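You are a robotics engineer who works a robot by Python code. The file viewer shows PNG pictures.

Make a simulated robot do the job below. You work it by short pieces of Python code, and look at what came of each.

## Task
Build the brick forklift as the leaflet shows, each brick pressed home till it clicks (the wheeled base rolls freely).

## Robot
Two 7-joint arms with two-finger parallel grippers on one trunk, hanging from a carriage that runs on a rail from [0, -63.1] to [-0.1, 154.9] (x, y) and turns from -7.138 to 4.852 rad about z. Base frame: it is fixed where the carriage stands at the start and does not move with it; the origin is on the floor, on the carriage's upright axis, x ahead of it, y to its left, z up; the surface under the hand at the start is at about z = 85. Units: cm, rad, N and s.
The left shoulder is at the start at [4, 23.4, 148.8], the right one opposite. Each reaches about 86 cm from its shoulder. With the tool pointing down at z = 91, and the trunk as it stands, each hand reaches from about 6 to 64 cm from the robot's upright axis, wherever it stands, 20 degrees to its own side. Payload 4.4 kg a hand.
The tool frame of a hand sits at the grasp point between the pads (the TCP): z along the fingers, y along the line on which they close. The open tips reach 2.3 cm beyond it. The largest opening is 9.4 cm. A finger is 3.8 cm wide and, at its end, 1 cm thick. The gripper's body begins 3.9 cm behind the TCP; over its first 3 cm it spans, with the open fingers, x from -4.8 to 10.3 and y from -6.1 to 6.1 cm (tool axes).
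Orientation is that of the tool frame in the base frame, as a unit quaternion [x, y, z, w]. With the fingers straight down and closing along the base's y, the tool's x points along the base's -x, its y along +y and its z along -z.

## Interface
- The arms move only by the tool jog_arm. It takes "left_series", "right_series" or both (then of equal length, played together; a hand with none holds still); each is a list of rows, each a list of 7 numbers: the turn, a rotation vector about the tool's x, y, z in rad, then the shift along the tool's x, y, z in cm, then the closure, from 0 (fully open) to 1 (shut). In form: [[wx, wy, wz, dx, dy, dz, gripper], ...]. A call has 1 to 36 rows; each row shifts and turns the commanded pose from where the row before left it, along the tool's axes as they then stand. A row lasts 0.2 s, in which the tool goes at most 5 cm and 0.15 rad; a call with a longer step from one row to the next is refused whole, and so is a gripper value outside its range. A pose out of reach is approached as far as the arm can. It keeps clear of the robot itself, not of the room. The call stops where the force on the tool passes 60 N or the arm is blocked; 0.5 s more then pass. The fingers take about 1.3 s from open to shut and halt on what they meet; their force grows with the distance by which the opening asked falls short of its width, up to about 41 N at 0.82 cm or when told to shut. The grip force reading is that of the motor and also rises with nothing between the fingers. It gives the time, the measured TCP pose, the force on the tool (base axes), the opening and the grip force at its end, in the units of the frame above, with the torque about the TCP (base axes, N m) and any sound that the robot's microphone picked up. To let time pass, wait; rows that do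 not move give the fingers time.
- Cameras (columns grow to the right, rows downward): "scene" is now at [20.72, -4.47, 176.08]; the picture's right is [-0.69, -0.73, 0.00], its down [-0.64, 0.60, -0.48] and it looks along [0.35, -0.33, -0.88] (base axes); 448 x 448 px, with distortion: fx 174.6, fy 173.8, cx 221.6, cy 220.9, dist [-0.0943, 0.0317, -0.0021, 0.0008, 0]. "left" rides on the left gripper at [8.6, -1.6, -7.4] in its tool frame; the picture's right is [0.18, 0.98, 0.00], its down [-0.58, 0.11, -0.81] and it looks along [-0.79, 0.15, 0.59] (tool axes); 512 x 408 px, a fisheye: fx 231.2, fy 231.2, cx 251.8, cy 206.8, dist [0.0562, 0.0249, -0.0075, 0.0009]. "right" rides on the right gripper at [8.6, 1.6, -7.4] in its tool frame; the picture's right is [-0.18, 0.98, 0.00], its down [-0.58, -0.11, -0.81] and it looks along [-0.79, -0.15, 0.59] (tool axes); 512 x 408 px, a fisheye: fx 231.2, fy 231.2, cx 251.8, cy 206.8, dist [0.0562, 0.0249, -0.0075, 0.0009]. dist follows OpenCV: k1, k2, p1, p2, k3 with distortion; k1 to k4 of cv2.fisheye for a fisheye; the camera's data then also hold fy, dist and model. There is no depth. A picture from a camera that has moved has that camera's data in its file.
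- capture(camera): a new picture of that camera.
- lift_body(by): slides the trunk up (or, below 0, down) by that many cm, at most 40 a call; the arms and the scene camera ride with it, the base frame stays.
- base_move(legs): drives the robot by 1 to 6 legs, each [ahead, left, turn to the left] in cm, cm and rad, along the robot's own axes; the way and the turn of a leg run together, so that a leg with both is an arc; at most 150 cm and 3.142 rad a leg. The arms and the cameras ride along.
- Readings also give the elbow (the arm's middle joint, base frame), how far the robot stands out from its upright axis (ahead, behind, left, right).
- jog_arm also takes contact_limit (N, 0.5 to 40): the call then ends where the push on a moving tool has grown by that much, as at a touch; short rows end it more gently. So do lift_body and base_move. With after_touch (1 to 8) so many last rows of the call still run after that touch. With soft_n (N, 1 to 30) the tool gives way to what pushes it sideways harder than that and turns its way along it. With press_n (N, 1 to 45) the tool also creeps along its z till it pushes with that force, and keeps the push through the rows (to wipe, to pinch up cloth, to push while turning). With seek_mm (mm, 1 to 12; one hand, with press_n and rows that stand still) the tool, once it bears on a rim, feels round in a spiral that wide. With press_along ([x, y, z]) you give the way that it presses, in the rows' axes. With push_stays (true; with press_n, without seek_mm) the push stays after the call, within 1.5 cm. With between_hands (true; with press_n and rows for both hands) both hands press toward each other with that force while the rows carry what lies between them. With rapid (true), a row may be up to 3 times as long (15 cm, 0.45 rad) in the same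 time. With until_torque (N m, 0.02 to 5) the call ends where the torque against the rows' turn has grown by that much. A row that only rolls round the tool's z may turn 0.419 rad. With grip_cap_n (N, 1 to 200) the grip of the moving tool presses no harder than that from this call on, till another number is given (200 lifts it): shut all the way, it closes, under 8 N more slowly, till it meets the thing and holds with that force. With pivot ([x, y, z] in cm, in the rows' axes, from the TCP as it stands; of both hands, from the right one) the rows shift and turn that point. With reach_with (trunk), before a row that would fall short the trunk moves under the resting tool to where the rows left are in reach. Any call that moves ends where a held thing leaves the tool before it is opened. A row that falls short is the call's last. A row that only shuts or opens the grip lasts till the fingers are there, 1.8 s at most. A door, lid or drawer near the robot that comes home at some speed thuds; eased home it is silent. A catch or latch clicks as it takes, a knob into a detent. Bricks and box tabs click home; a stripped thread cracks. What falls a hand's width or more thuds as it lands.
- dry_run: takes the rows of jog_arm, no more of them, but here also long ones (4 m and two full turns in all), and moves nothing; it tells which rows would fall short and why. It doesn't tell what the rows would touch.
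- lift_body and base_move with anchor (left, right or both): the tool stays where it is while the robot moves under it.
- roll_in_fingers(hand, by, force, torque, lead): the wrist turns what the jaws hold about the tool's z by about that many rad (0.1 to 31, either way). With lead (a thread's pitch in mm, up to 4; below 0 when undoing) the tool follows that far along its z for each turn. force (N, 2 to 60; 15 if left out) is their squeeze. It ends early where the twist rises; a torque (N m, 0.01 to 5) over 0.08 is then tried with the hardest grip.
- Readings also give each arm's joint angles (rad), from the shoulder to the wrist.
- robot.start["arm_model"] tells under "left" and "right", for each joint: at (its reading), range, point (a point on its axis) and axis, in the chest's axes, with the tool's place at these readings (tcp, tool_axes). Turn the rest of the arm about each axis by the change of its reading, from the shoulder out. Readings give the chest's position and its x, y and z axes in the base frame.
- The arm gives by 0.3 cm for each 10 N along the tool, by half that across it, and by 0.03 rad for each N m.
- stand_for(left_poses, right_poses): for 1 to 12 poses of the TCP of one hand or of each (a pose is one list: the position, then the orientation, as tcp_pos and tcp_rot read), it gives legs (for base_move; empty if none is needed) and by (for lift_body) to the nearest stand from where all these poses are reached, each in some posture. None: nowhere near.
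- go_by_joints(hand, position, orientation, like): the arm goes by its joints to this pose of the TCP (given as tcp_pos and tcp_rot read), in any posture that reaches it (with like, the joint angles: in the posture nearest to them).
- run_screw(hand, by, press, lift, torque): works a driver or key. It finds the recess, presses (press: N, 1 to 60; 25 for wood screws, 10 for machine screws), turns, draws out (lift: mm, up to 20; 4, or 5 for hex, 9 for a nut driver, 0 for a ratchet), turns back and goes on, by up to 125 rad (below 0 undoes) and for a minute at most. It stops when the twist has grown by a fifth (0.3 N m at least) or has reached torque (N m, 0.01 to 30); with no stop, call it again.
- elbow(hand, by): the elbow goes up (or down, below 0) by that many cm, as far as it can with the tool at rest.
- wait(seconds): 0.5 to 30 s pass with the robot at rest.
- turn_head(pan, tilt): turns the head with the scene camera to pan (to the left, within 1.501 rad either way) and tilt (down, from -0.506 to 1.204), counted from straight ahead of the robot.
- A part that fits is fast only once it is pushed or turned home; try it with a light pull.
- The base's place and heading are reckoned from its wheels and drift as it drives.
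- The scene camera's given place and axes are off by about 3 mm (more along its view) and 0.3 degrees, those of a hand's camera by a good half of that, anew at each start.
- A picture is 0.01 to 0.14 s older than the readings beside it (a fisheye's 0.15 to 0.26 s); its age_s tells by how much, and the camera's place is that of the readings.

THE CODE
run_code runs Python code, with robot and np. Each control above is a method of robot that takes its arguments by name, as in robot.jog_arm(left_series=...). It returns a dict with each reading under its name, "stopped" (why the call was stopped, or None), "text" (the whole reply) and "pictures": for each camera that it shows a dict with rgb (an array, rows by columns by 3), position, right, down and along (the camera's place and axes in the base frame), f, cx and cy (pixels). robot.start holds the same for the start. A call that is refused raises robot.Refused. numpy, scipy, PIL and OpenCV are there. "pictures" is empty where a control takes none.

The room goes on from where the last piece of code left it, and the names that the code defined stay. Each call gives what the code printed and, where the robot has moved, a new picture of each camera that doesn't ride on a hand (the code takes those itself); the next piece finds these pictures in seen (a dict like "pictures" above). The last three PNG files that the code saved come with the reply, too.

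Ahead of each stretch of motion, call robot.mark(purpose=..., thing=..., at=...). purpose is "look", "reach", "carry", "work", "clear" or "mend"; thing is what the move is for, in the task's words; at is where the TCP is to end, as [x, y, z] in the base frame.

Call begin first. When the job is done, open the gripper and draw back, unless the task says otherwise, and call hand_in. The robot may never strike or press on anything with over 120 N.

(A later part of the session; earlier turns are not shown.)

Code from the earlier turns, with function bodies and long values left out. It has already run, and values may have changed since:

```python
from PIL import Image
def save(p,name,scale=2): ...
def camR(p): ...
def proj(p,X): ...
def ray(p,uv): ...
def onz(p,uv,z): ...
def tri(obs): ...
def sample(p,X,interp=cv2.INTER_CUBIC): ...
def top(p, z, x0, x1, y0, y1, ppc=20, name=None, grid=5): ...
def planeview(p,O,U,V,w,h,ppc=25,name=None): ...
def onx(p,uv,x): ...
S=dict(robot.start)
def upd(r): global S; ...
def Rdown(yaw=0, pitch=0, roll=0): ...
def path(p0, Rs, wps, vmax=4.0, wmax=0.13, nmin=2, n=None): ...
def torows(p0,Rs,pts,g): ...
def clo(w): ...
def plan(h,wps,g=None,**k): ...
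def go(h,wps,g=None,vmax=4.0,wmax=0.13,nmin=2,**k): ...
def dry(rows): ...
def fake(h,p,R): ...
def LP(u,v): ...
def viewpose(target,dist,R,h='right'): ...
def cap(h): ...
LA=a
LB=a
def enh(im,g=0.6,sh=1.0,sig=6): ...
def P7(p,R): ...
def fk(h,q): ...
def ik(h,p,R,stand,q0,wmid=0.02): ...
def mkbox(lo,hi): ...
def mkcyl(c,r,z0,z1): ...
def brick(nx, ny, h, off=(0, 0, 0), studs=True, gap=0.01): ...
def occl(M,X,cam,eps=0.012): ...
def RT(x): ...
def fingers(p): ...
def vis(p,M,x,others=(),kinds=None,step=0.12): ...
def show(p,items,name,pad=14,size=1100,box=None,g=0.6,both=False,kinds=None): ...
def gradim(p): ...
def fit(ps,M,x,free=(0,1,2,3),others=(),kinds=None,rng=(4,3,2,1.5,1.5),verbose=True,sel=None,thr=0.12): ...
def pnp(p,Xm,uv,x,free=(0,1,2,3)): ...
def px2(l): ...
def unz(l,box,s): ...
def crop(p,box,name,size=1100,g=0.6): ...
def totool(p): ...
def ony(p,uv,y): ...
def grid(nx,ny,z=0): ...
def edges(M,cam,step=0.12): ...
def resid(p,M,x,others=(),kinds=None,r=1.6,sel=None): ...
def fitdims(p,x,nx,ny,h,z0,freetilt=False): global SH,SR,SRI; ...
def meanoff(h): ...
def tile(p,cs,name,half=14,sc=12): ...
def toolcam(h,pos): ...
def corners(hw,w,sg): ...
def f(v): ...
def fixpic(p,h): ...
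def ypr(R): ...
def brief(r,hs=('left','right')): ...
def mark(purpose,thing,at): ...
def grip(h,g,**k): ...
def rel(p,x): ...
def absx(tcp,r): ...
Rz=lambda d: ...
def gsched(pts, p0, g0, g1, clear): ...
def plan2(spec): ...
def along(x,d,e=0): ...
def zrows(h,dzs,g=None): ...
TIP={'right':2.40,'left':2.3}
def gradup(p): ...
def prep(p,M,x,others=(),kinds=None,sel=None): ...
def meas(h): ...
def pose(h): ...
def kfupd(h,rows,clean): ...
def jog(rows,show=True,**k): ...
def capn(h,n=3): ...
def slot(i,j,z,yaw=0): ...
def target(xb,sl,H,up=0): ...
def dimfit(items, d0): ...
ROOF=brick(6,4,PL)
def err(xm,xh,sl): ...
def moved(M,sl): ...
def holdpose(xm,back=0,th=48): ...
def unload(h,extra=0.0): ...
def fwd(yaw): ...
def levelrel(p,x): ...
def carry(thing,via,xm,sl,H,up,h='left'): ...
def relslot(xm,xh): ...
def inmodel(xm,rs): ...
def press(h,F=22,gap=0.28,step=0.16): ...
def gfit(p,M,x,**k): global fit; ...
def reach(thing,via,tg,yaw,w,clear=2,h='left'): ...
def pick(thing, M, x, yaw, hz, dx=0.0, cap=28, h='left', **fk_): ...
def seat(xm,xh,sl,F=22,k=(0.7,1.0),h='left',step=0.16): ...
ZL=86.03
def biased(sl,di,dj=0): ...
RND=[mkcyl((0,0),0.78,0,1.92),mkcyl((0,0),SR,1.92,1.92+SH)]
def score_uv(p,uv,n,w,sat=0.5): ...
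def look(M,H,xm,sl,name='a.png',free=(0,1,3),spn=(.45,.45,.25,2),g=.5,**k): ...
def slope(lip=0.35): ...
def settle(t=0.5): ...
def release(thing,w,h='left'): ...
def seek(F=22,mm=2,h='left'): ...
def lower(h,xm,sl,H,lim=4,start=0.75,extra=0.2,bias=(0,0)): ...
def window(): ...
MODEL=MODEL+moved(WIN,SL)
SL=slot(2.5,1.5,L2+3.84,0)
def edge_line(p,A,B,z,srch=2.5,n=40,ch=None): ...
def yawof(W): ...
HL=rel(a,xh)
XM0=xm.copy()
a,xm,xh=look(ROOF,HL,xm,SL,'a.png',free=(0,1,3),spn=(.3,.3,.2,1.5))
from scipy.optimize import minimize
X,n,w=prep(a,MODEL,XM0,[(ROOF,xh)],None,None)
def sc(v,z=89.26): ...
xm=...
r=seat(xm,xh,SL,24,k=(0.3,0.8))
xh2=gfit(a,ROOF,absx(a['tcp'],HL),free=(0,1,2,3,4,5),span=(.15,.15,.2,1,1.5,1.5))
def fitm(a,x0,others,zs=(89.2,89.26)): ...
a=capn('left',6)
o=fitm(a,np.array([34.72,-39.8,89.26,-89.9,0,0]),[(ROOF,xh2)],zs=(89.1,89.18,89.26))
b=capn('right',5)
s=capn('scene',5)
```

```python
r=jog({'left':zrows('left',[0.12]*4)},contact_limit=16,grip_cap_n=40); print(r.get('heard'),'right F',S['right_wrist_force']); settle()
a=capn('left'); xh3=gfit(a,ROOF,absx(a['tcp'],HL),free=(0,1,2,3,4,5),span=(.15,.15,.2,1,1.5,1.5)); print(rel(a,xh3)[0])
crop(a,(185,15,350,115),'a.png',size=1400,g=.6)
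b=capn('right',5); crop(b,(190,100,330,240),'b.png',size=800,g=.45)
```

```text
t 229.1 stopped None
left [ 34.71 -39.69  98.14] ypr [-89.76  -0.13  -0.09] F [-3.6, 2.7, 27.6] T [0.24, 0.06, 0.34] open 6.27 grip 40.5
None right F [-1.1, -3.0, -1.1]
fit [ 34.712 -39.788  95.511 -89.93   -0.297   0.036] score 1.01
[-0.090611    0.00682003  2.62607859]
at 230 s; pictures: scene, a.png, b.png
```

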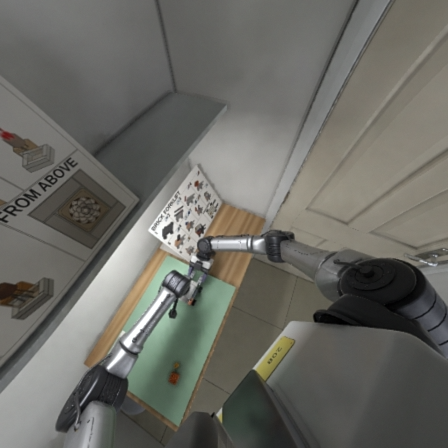

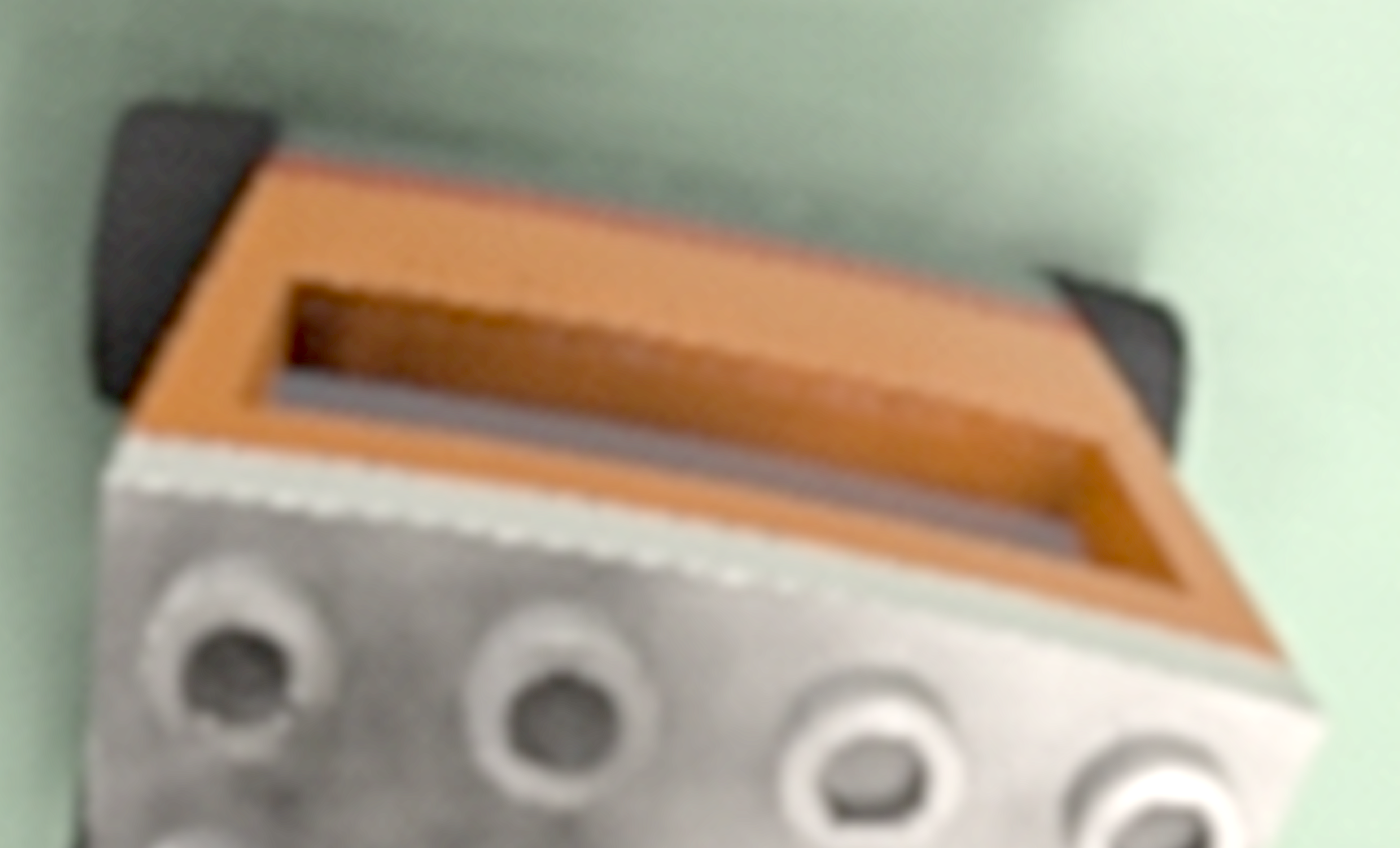

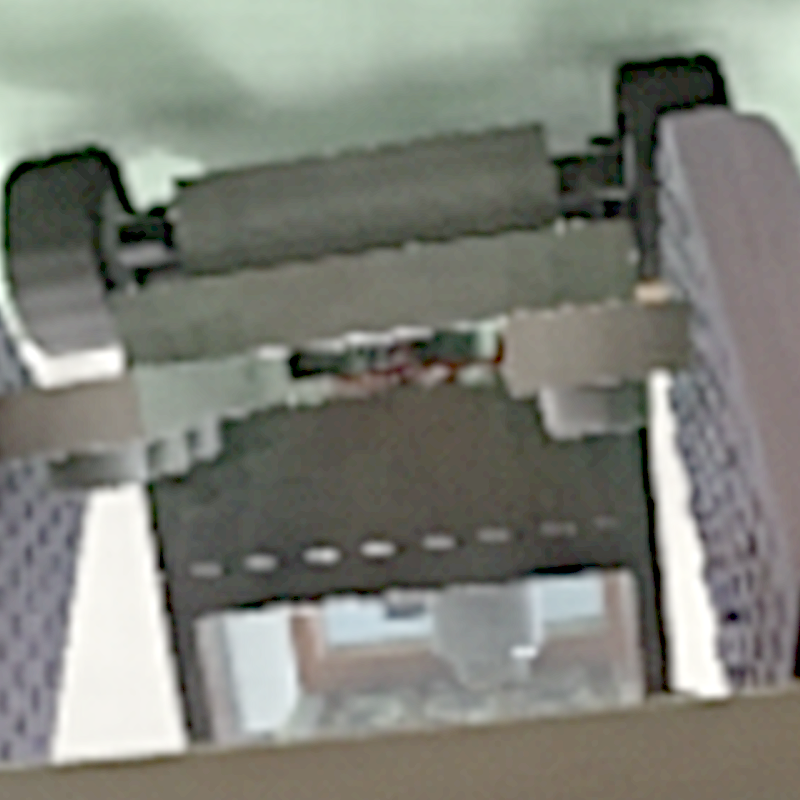

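```python
def settle(t=0.5):
    r=robot.wait(seconds=0.5); upd(r)
    if r.get('heard'): print('  (pause) heard',r['heard'])
    return r
r=jog({'left':zrows('left',[0.13,0.13])},contact_limit=12); print(r.get('heard'),'right F',S['right_wrist_force']); q=settle(); print(q['left_wrist_force'],q['left_torque'],q['left_tcp_pos'])
a=capn('left'); xh3=gfit(a,ROOF,absx(a['tcp'],HL),free=(0,1,2,3,4,5),span=(.15,.15,.2,1,1.5,1.5)); print(rel(a,xh3)[0])
crop(a,(185,15,350,115),'a.png',size=1400,g=.6)
```

```text
t 230.3 stopped None
left [ 34.71 -39.73  98.13] ypr [-89.86  -0.15  -0.05] F [-3.5, 3.4, 33.8] T [0.25, 0.09, 0.3] open 6.27 grip 40.5
  >> heard click
click right F [-1.4, -2.6, -1.2]
[-4.3, 3.0, 33.3] [0.26, 0.07, 0.3] [34.9, -39.85, 98.16]
fit [ 34.72  -39.838  95.499 -89.996  -0.347   0.172] score 1.00
[-0.0973835   0.01077378  2.6350381 ]
at 231 s; pictures: scene, a.png
```

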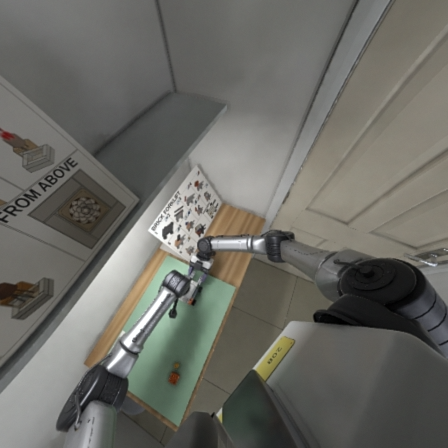

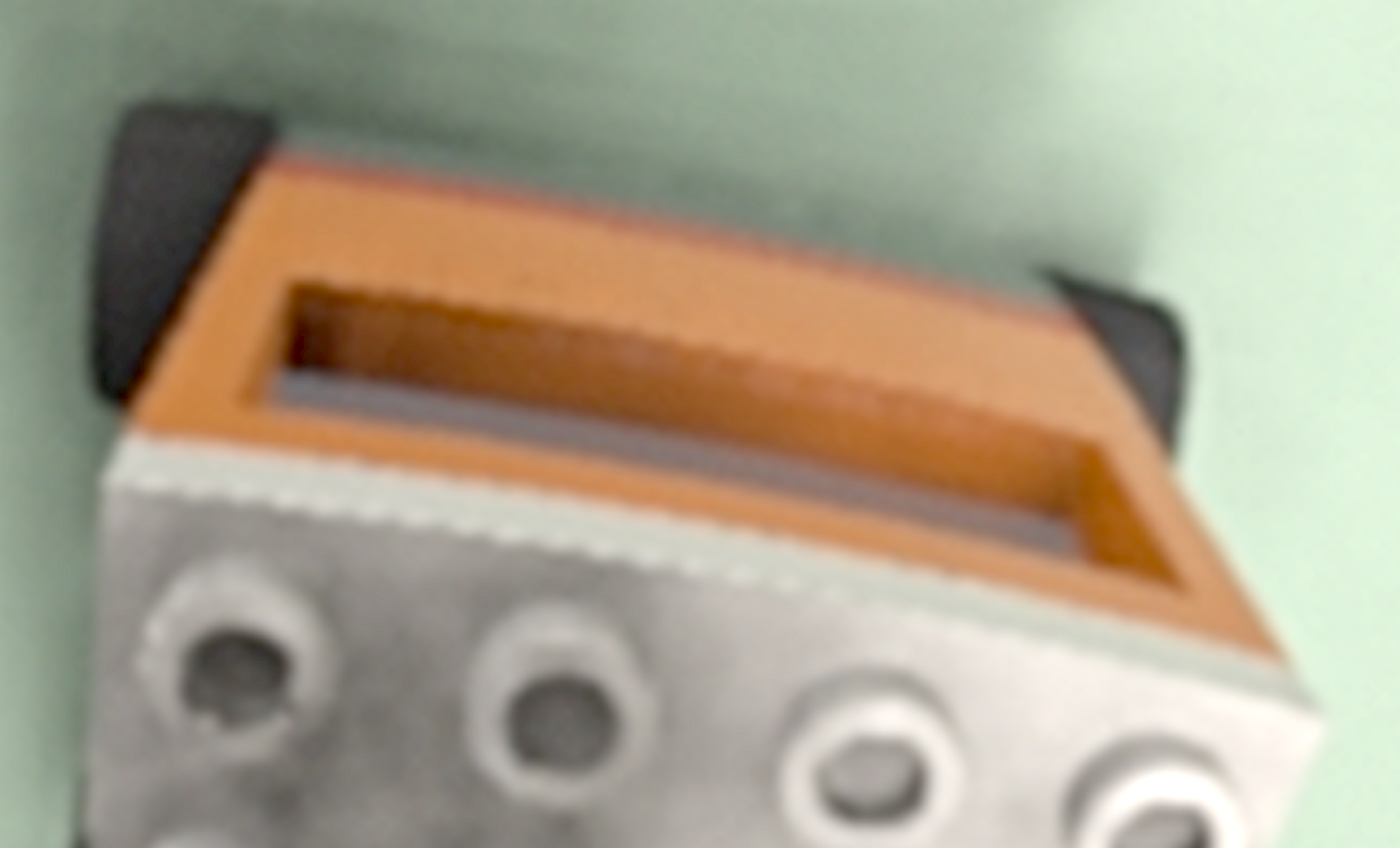

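```python
MODEL=MODEL+moved(ROOF,SL)
r=release('white roof plate',7.5); settle()
a=capn('left'); x0=np.array([34.7,-39.6,89.2,-89.9,0,0]); xm=gfit(a,MODEL,x0,span=(.3,.3,.15,1.5))
xq=gfit(a,ROOF,np.array([xm[0],xm[1],xm[2]+6.4,xm[3],0,0]),free=(0,1,2,3,4,5),span=(.15,.15,.2,1,1.5,1.5))
show(a,[(MODEL,xm)],'a.png',size=900,pad=8,g=.6,both=True)
s=capn('scene',5); crop(s,(155,350,195,395),'b.png',size=800,g=.8)
show(s,[(RND,np.array([26.3,-11,ZL,0,0,0]))],'c.png',size=700,box=(155,350,195,395))
```

```text
t 232.3 stopped None
left [ 34.68 -39.46  97.95] ypr [-89.91  -0.1    0.  ] F [0.3, 0.0, -0.1] T [0.01, 0.0, 0.02] open 7.46 grip 0.0
fit [ 34.734 -39.631  89.276 -90.061   0.      0.   ] score 0.92
fit [ 34.742 -39.673  95.64  -90.016  -0.51    0.102] score 0.98
at 233 s; pictures: scene, a.png, b.png, c.png
```

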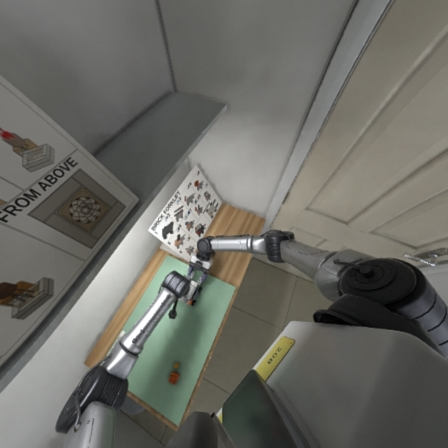

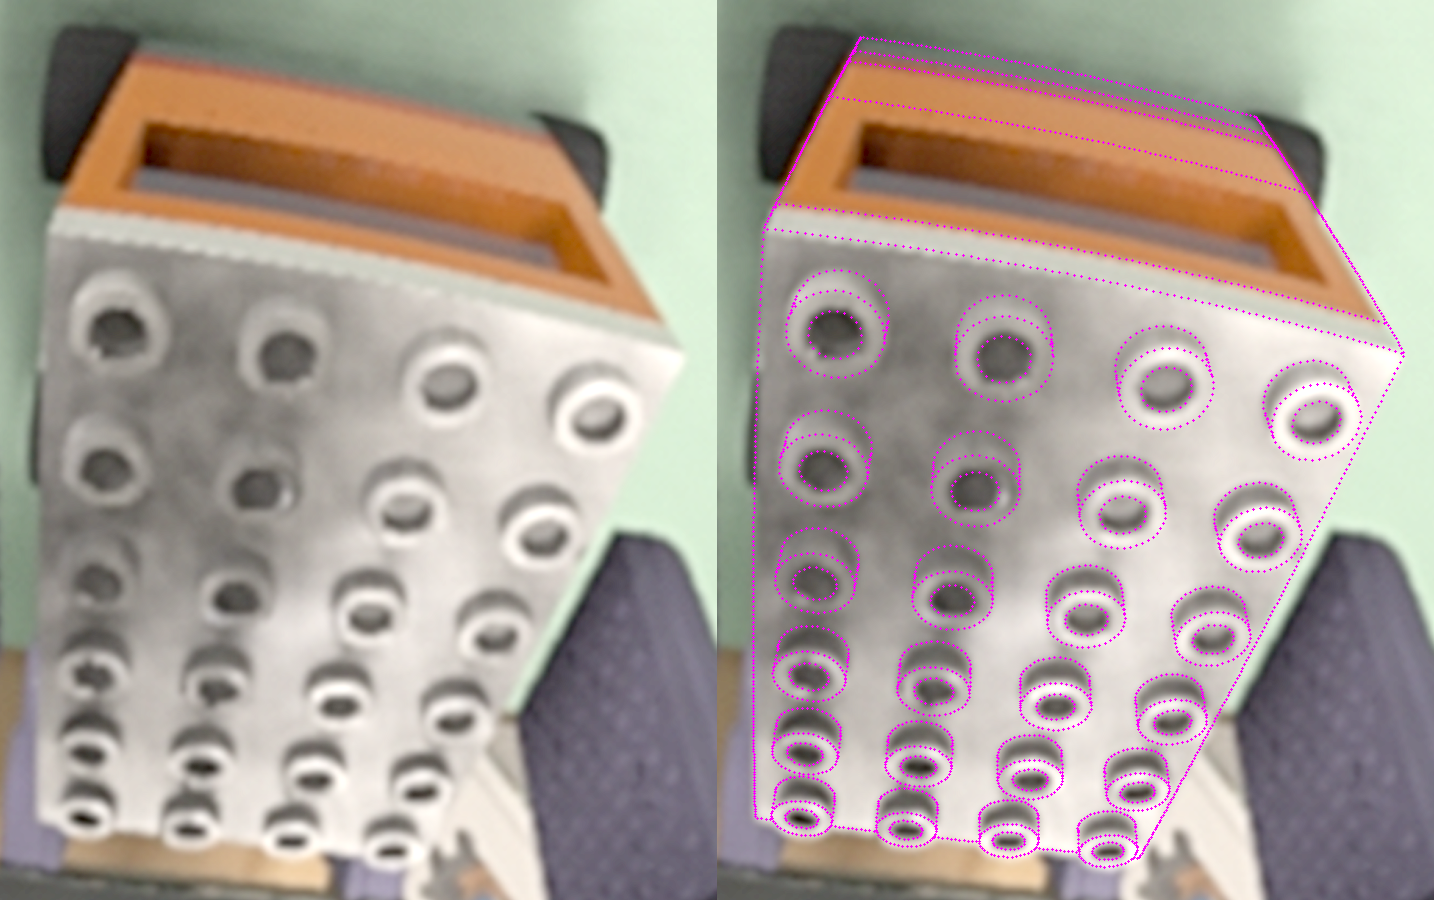

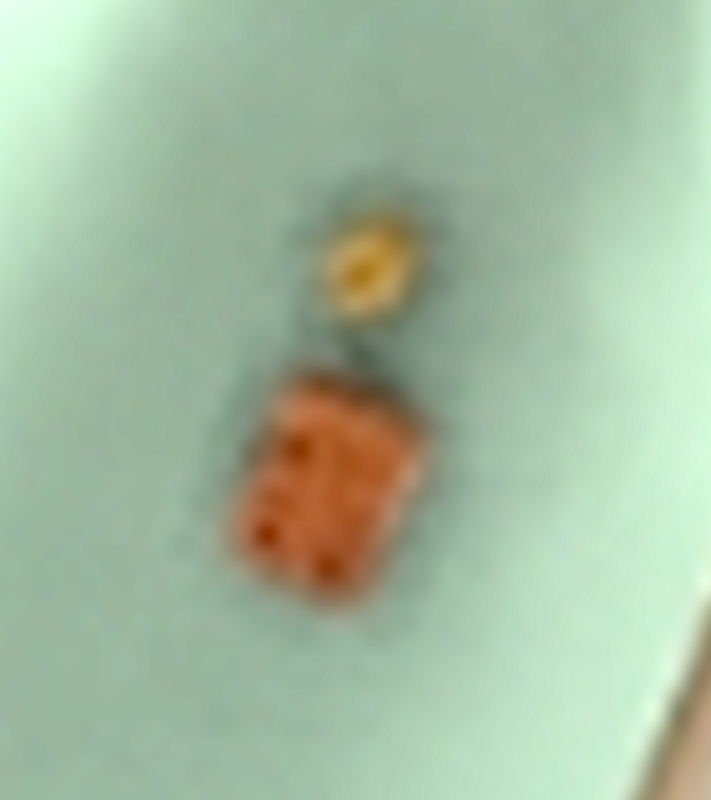

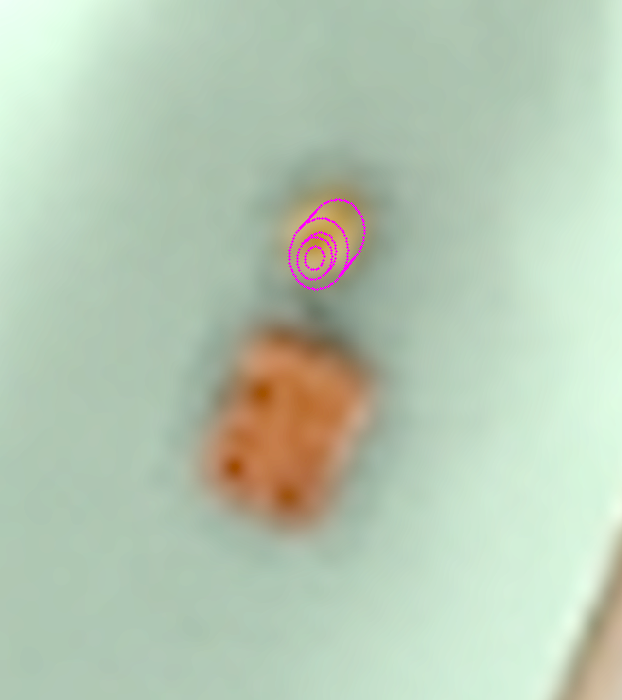

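```python
import os
print([f for f in os.listdir('.')][:80])
XB=np.array([34.735,-39.63,89.25,-90.04,0,0])
xa=np.array([26.4,-11.25,ZL,0,0,0])
p0=pose('left')[0]
tg=np.r_[xa[:2]+0.3*fwd(-85),ZL+TIP['left']+3.6]
r=reach('amber round brick',[(p0+[0,0,2.0],0),(p0+[-0.8,3.0,3.0],0.1),((31.5,-29,100.3),0.4),(tg+[0.5,-2,2.5],1.0)],tg,-85,3.4,clear=2.5)
a=capn('left'); xa=gfit(a,RND,xa,span=(.6,.6,.2,2),free=(0,1))
show(a,[(RND,xa)],'a.png',size=700,both=True); save(a,'b.png')
```

```text
['l1.png', 'now.json', '.link', 'l2.png', '.new', 'a.png', '.mark', 'c.png', 'scene.png', 't3.png', '.shown', 't2.png', 'printed.txt', 'left.png', 'pics', 't1.png', 'b.png', 'right.png']
t 235.2 stopped None
left [ 26.5  -11.49  92.14] ypr [-85.22   0.08  -0.02] F [0.1, 0.3, 0.0] T [-0.01, 0.03, -0.02] open 3.46 grip 0.0
fit [ 25.702 -11.416  86.03    0.      0.      0.   ] score 0.84
at 236 s; pictures: scene, a.png, b.png
```

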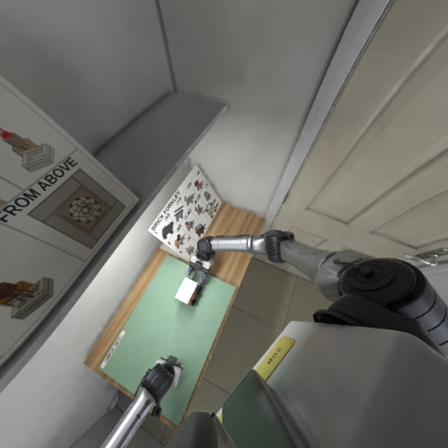

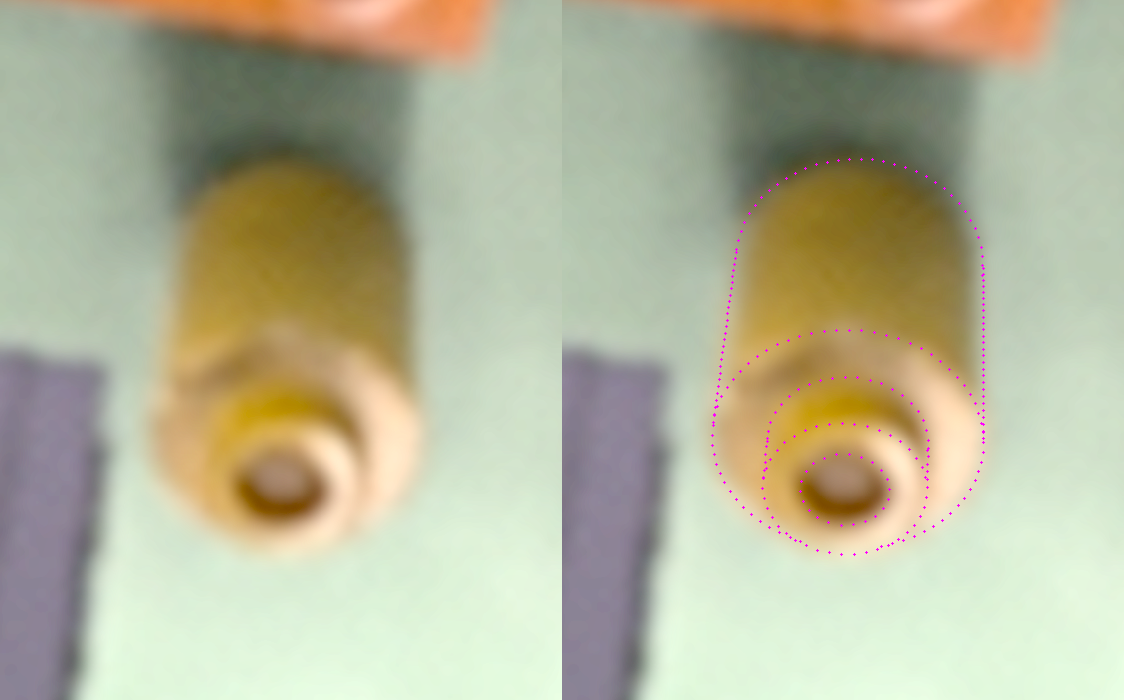

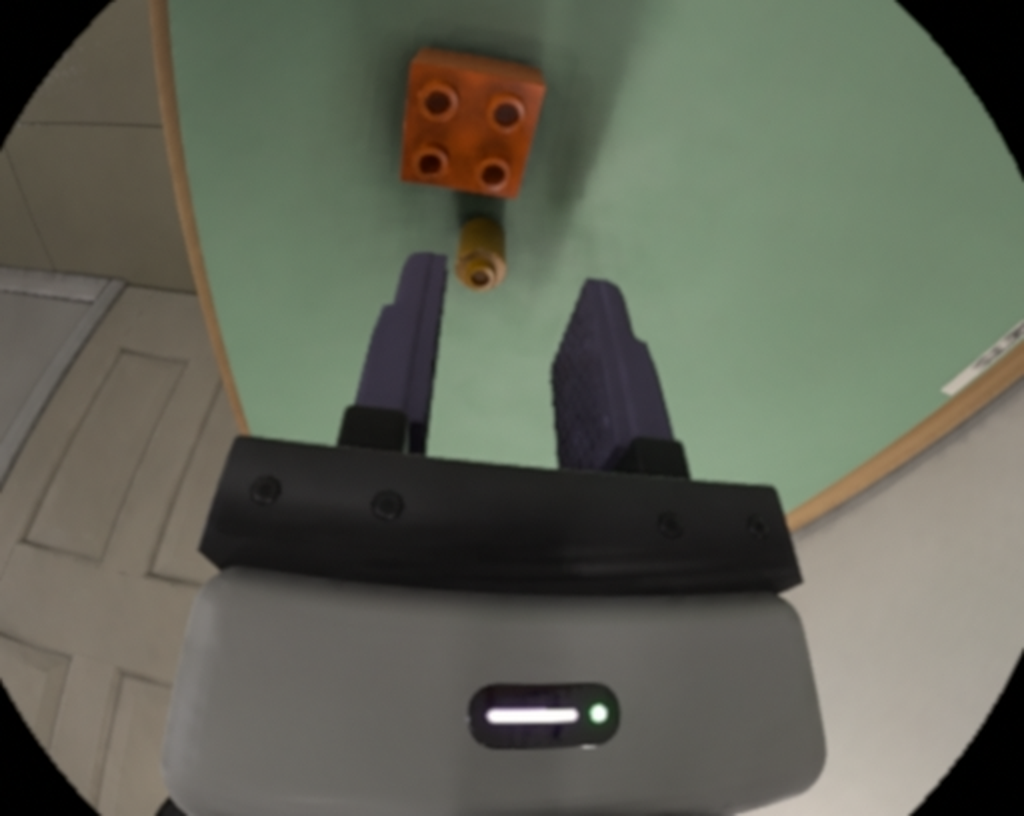

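```python
print(os.getcwd())
for f in ['l1.png','l2.png','t1.png','t2.png','t3.png']:
    print(f,Image.open(f).size)
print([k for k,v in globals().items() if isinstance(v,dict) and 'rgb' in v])
Image.open('l1.png').save('a.png'); Image.open('l2.png').save('b.png'); Image.open('t1.png').save('c.png')
```

```text
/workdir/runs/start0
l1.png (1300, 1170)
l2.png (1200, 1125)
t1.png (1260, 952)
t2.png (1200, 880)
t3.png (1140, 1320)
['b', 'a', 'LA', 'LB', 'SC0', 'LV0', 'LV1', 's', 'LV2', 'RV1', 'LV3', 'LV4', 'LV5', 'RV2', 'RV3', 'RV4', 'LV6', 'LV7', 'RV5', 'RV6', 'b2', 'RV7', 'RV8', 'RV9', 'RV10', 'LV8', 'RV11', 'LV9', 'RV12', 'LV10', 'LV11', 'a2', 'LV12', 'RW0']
at 236 s; pictures: a.png, b.png, c.png
```

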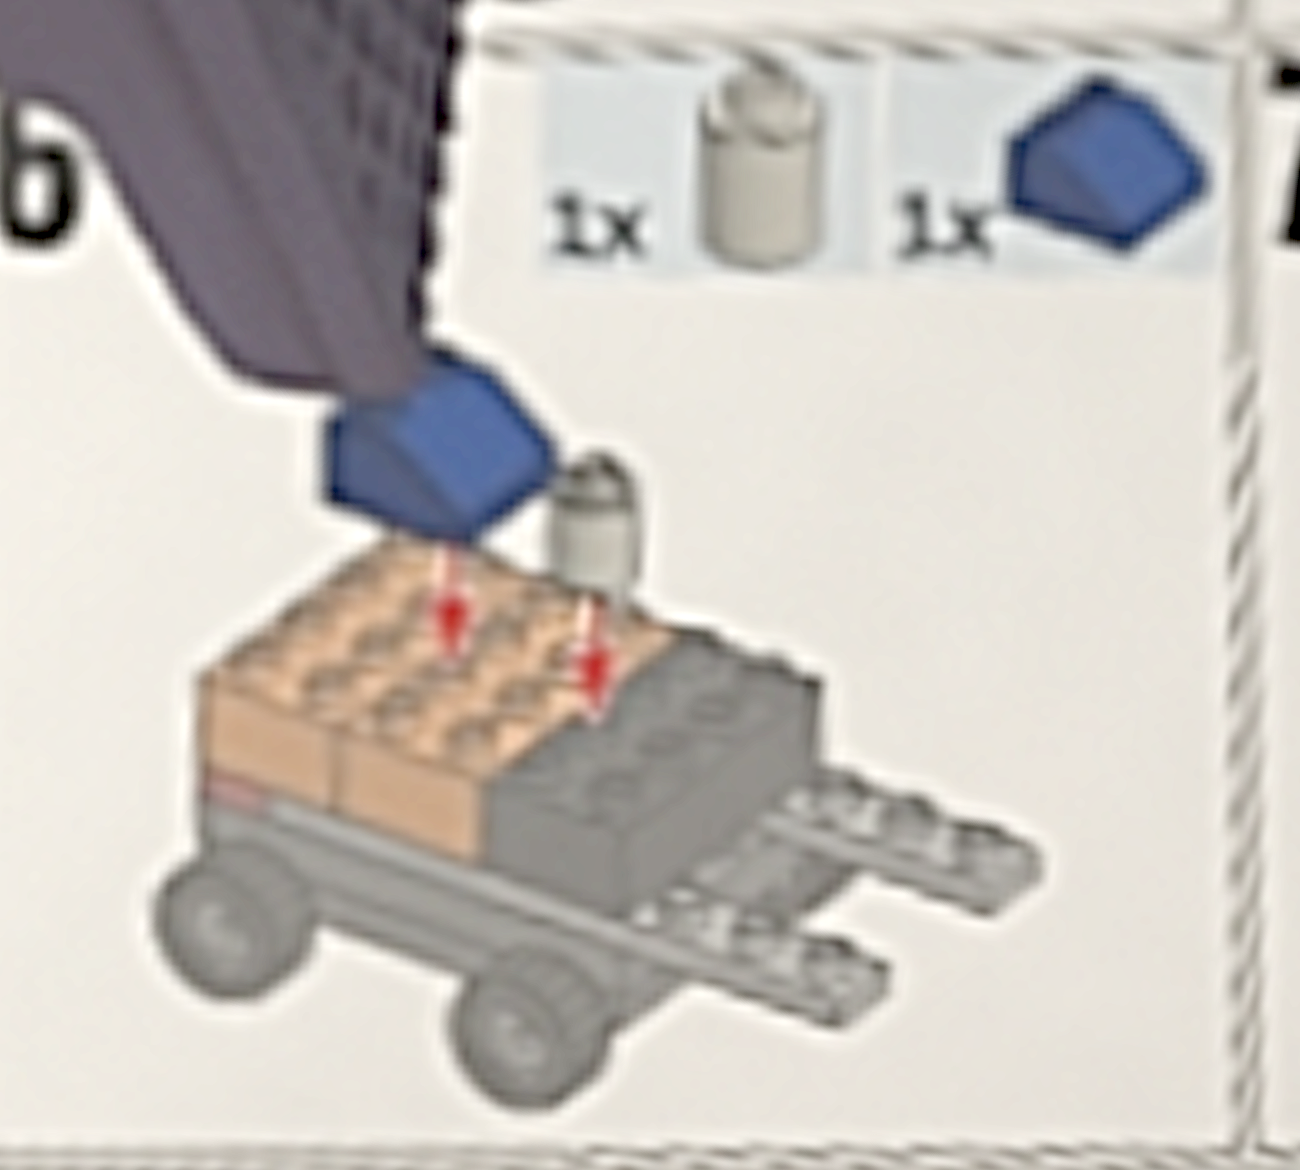

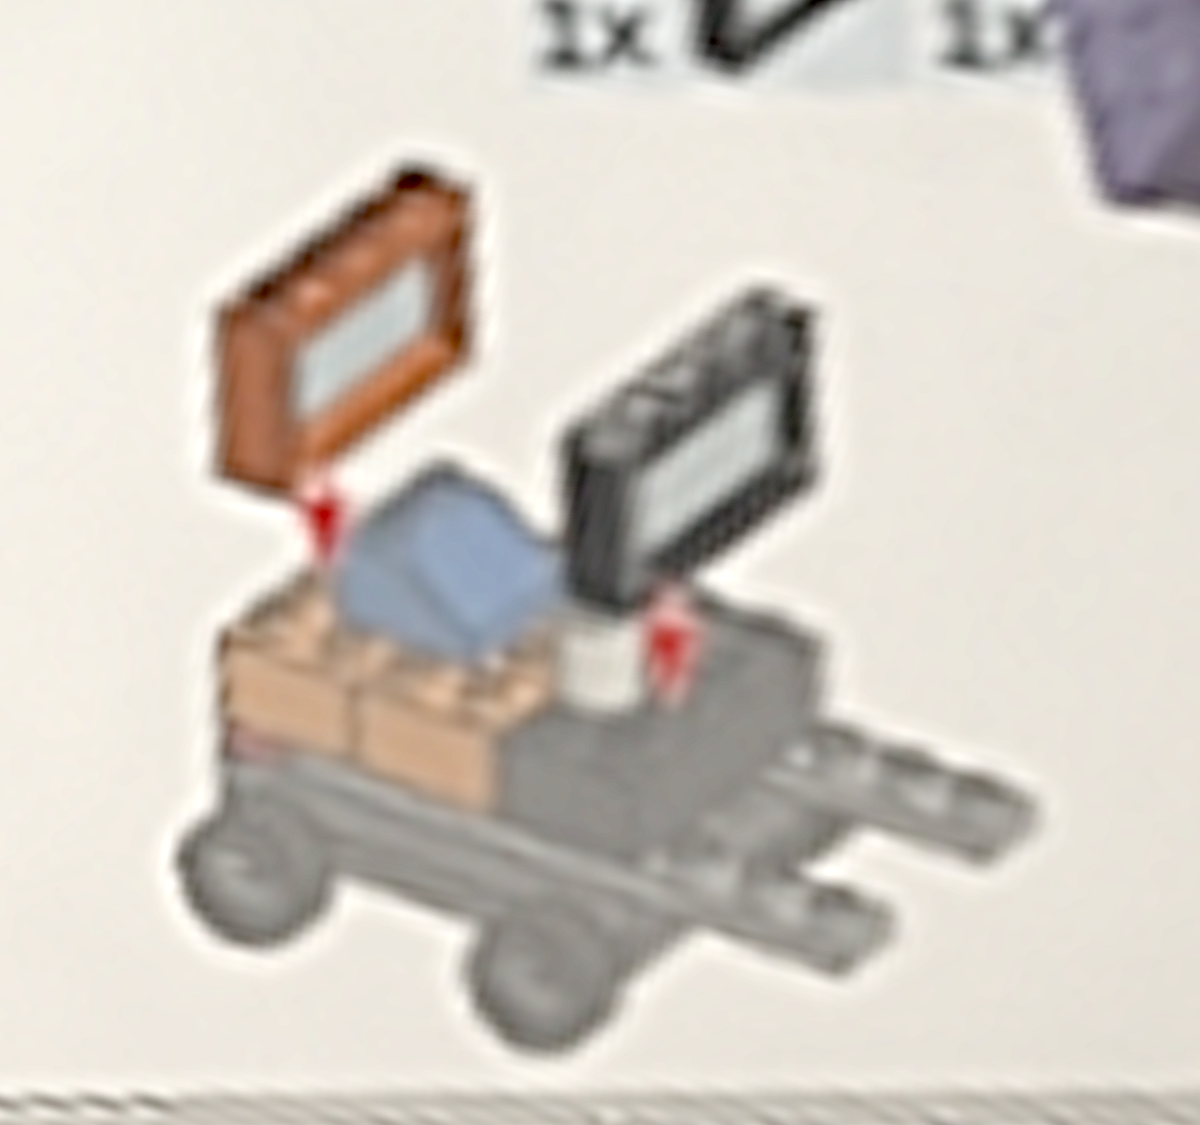

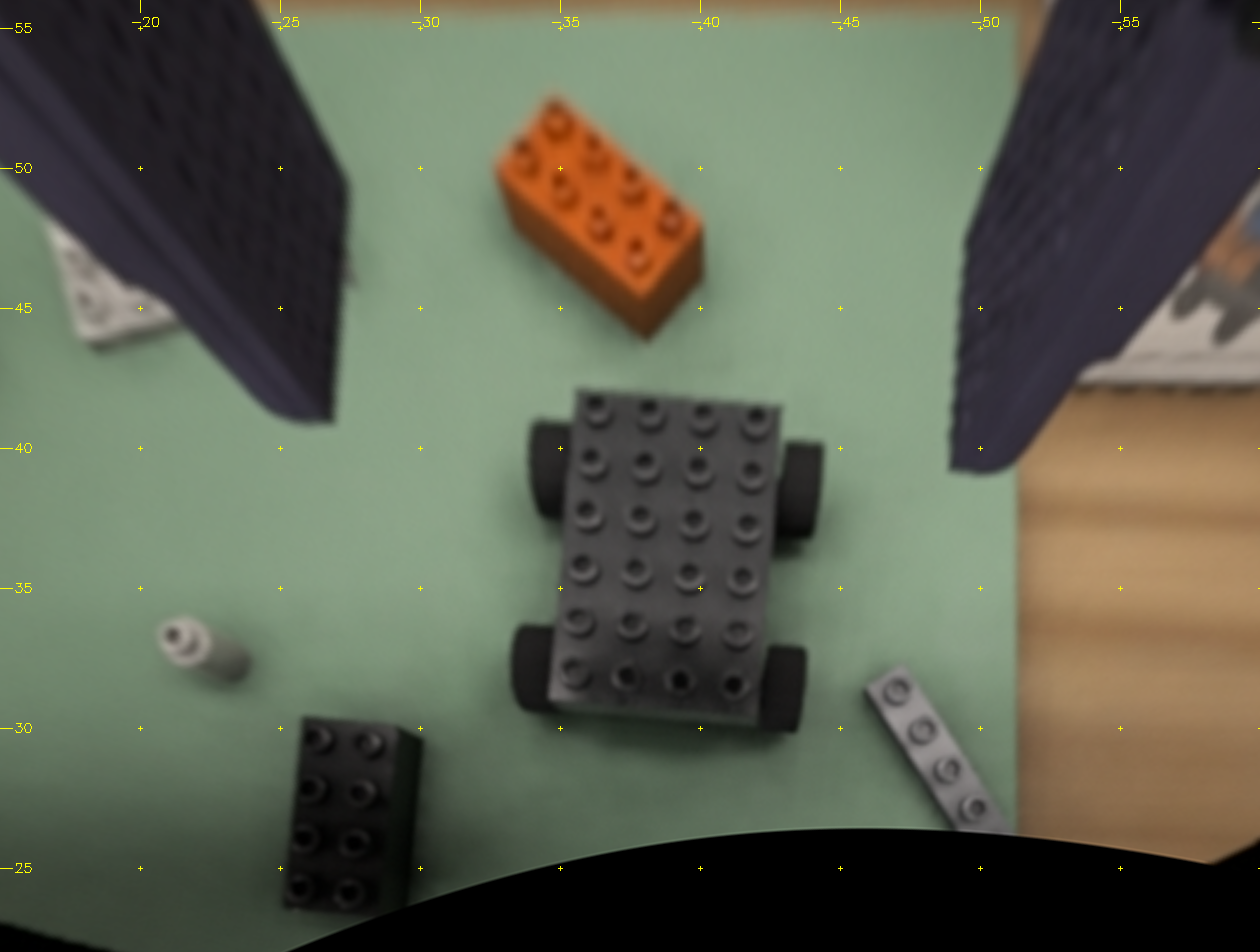

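```python
save(LA,'a.png',3); save(LB,'b.png',3)
```

```text
at 236 s; pictures: a.png, b.png
```

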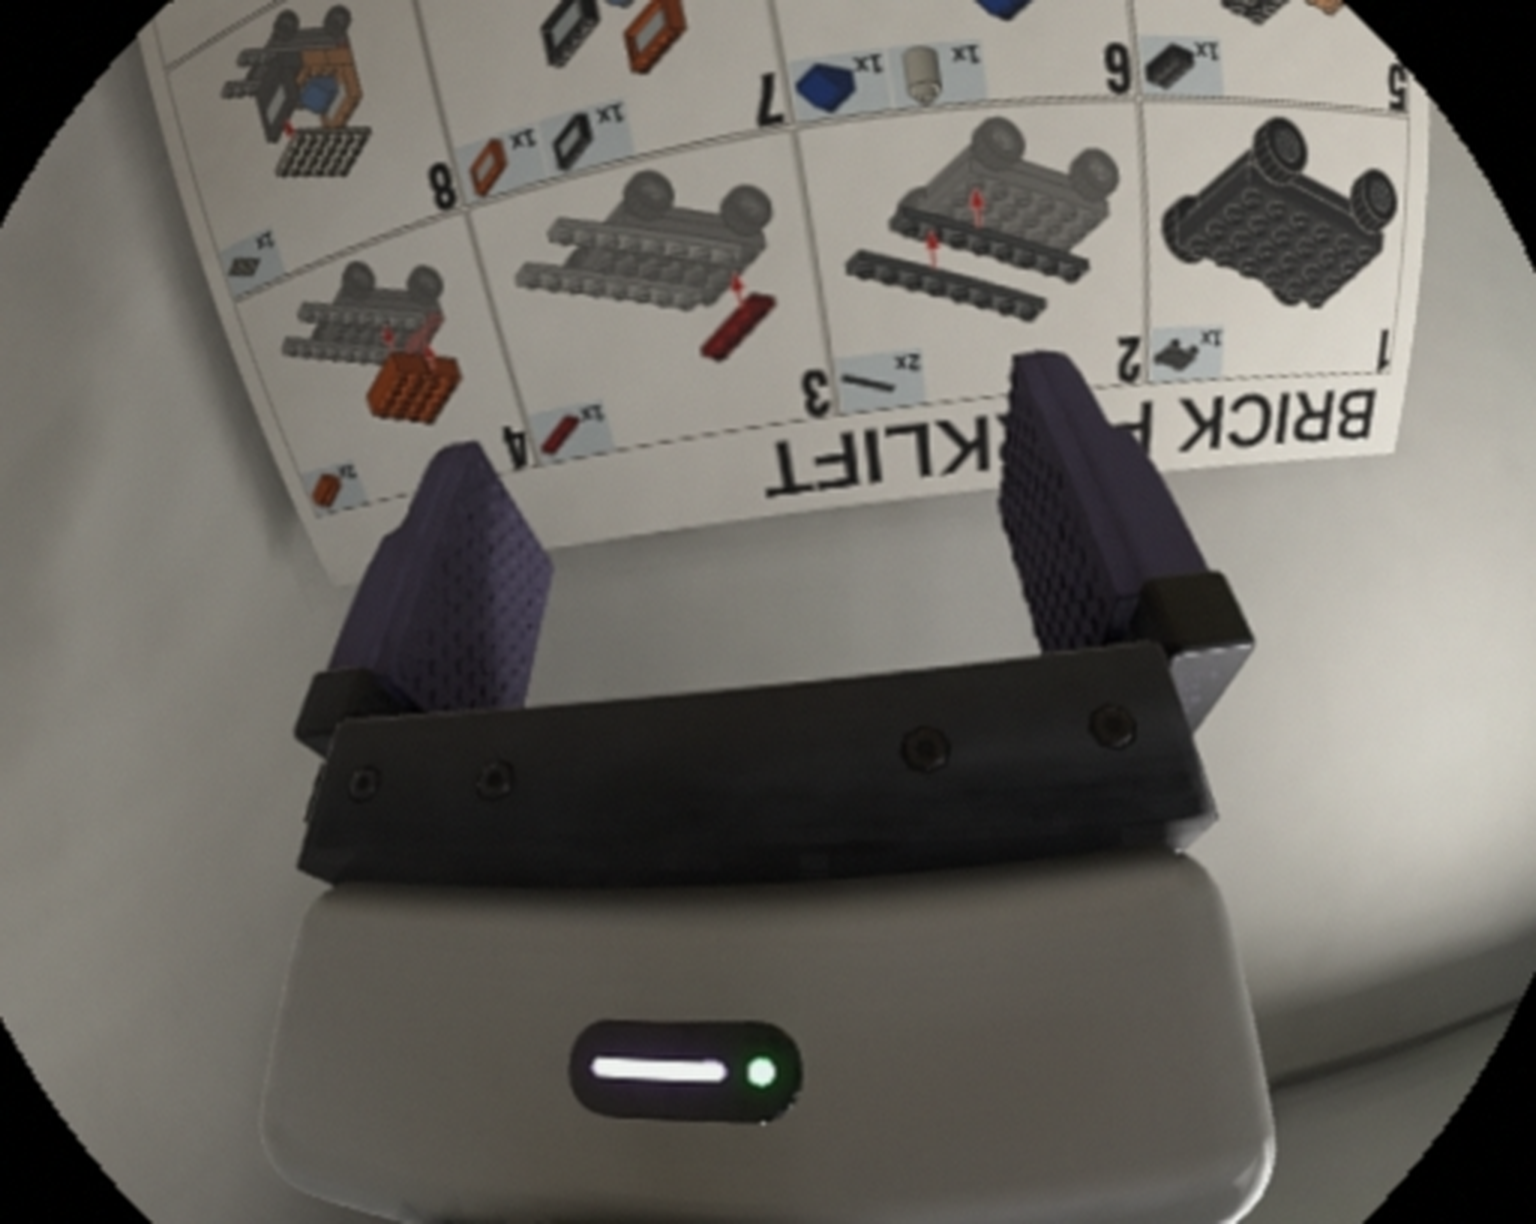

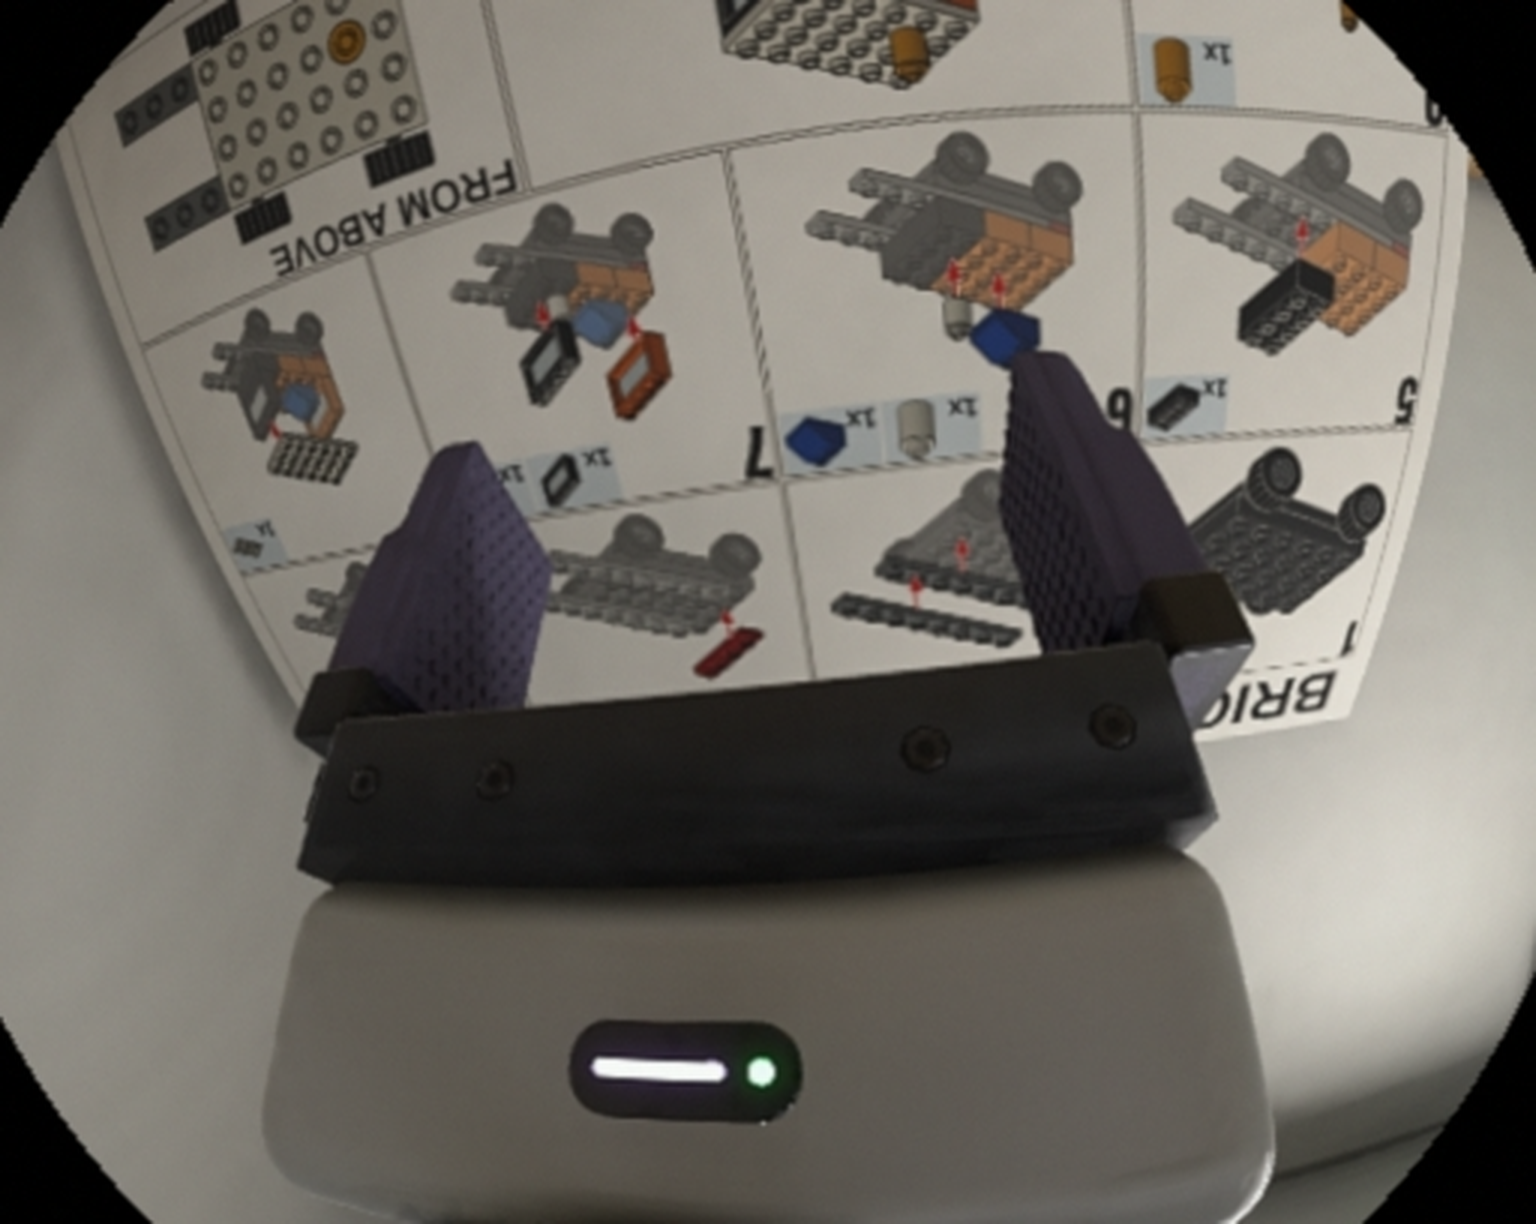

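```python
W=onz(a,px2([[402,180],[518,197]]),ZL+1.92); print(W)
yaw=-86
d=(W[:,:2]-xa[:2])@fwd(yaw); print('spare edge behind the round by',-d)
assert (-d).min()>2.3
a,y,HL=pick('amber round brick',RND,xa,yaw,0.7,dx=0.1,cap=22,free=(0,1))
show(a,[(RND,y)],'a.png',size=700,both=True); save(a,'b.png')
```

```text
[[22.98026092 -8.99139621 87.95      ]
 [26.10520902 -8.7441188  87.95      ]]
spare edge behind the round by [2.60808252 2.63677222]
t 238.1 stopped None
left [ 25.7  -11.52  89.12] ypr [-85.82   0.04  -0.04] F [1.1, -0.7, -0.1] T [-0.01, -0.02, 0.04] open 1.44 grip 19.8
fit [ 25.72  -11.419  86.03    0.      0.      0.   ] score 0.64
in hand [0.102 0.026 3.093] [ 94.18   0.04 179.97]
at 239 s; pictures: scene, a.png, b.png
```

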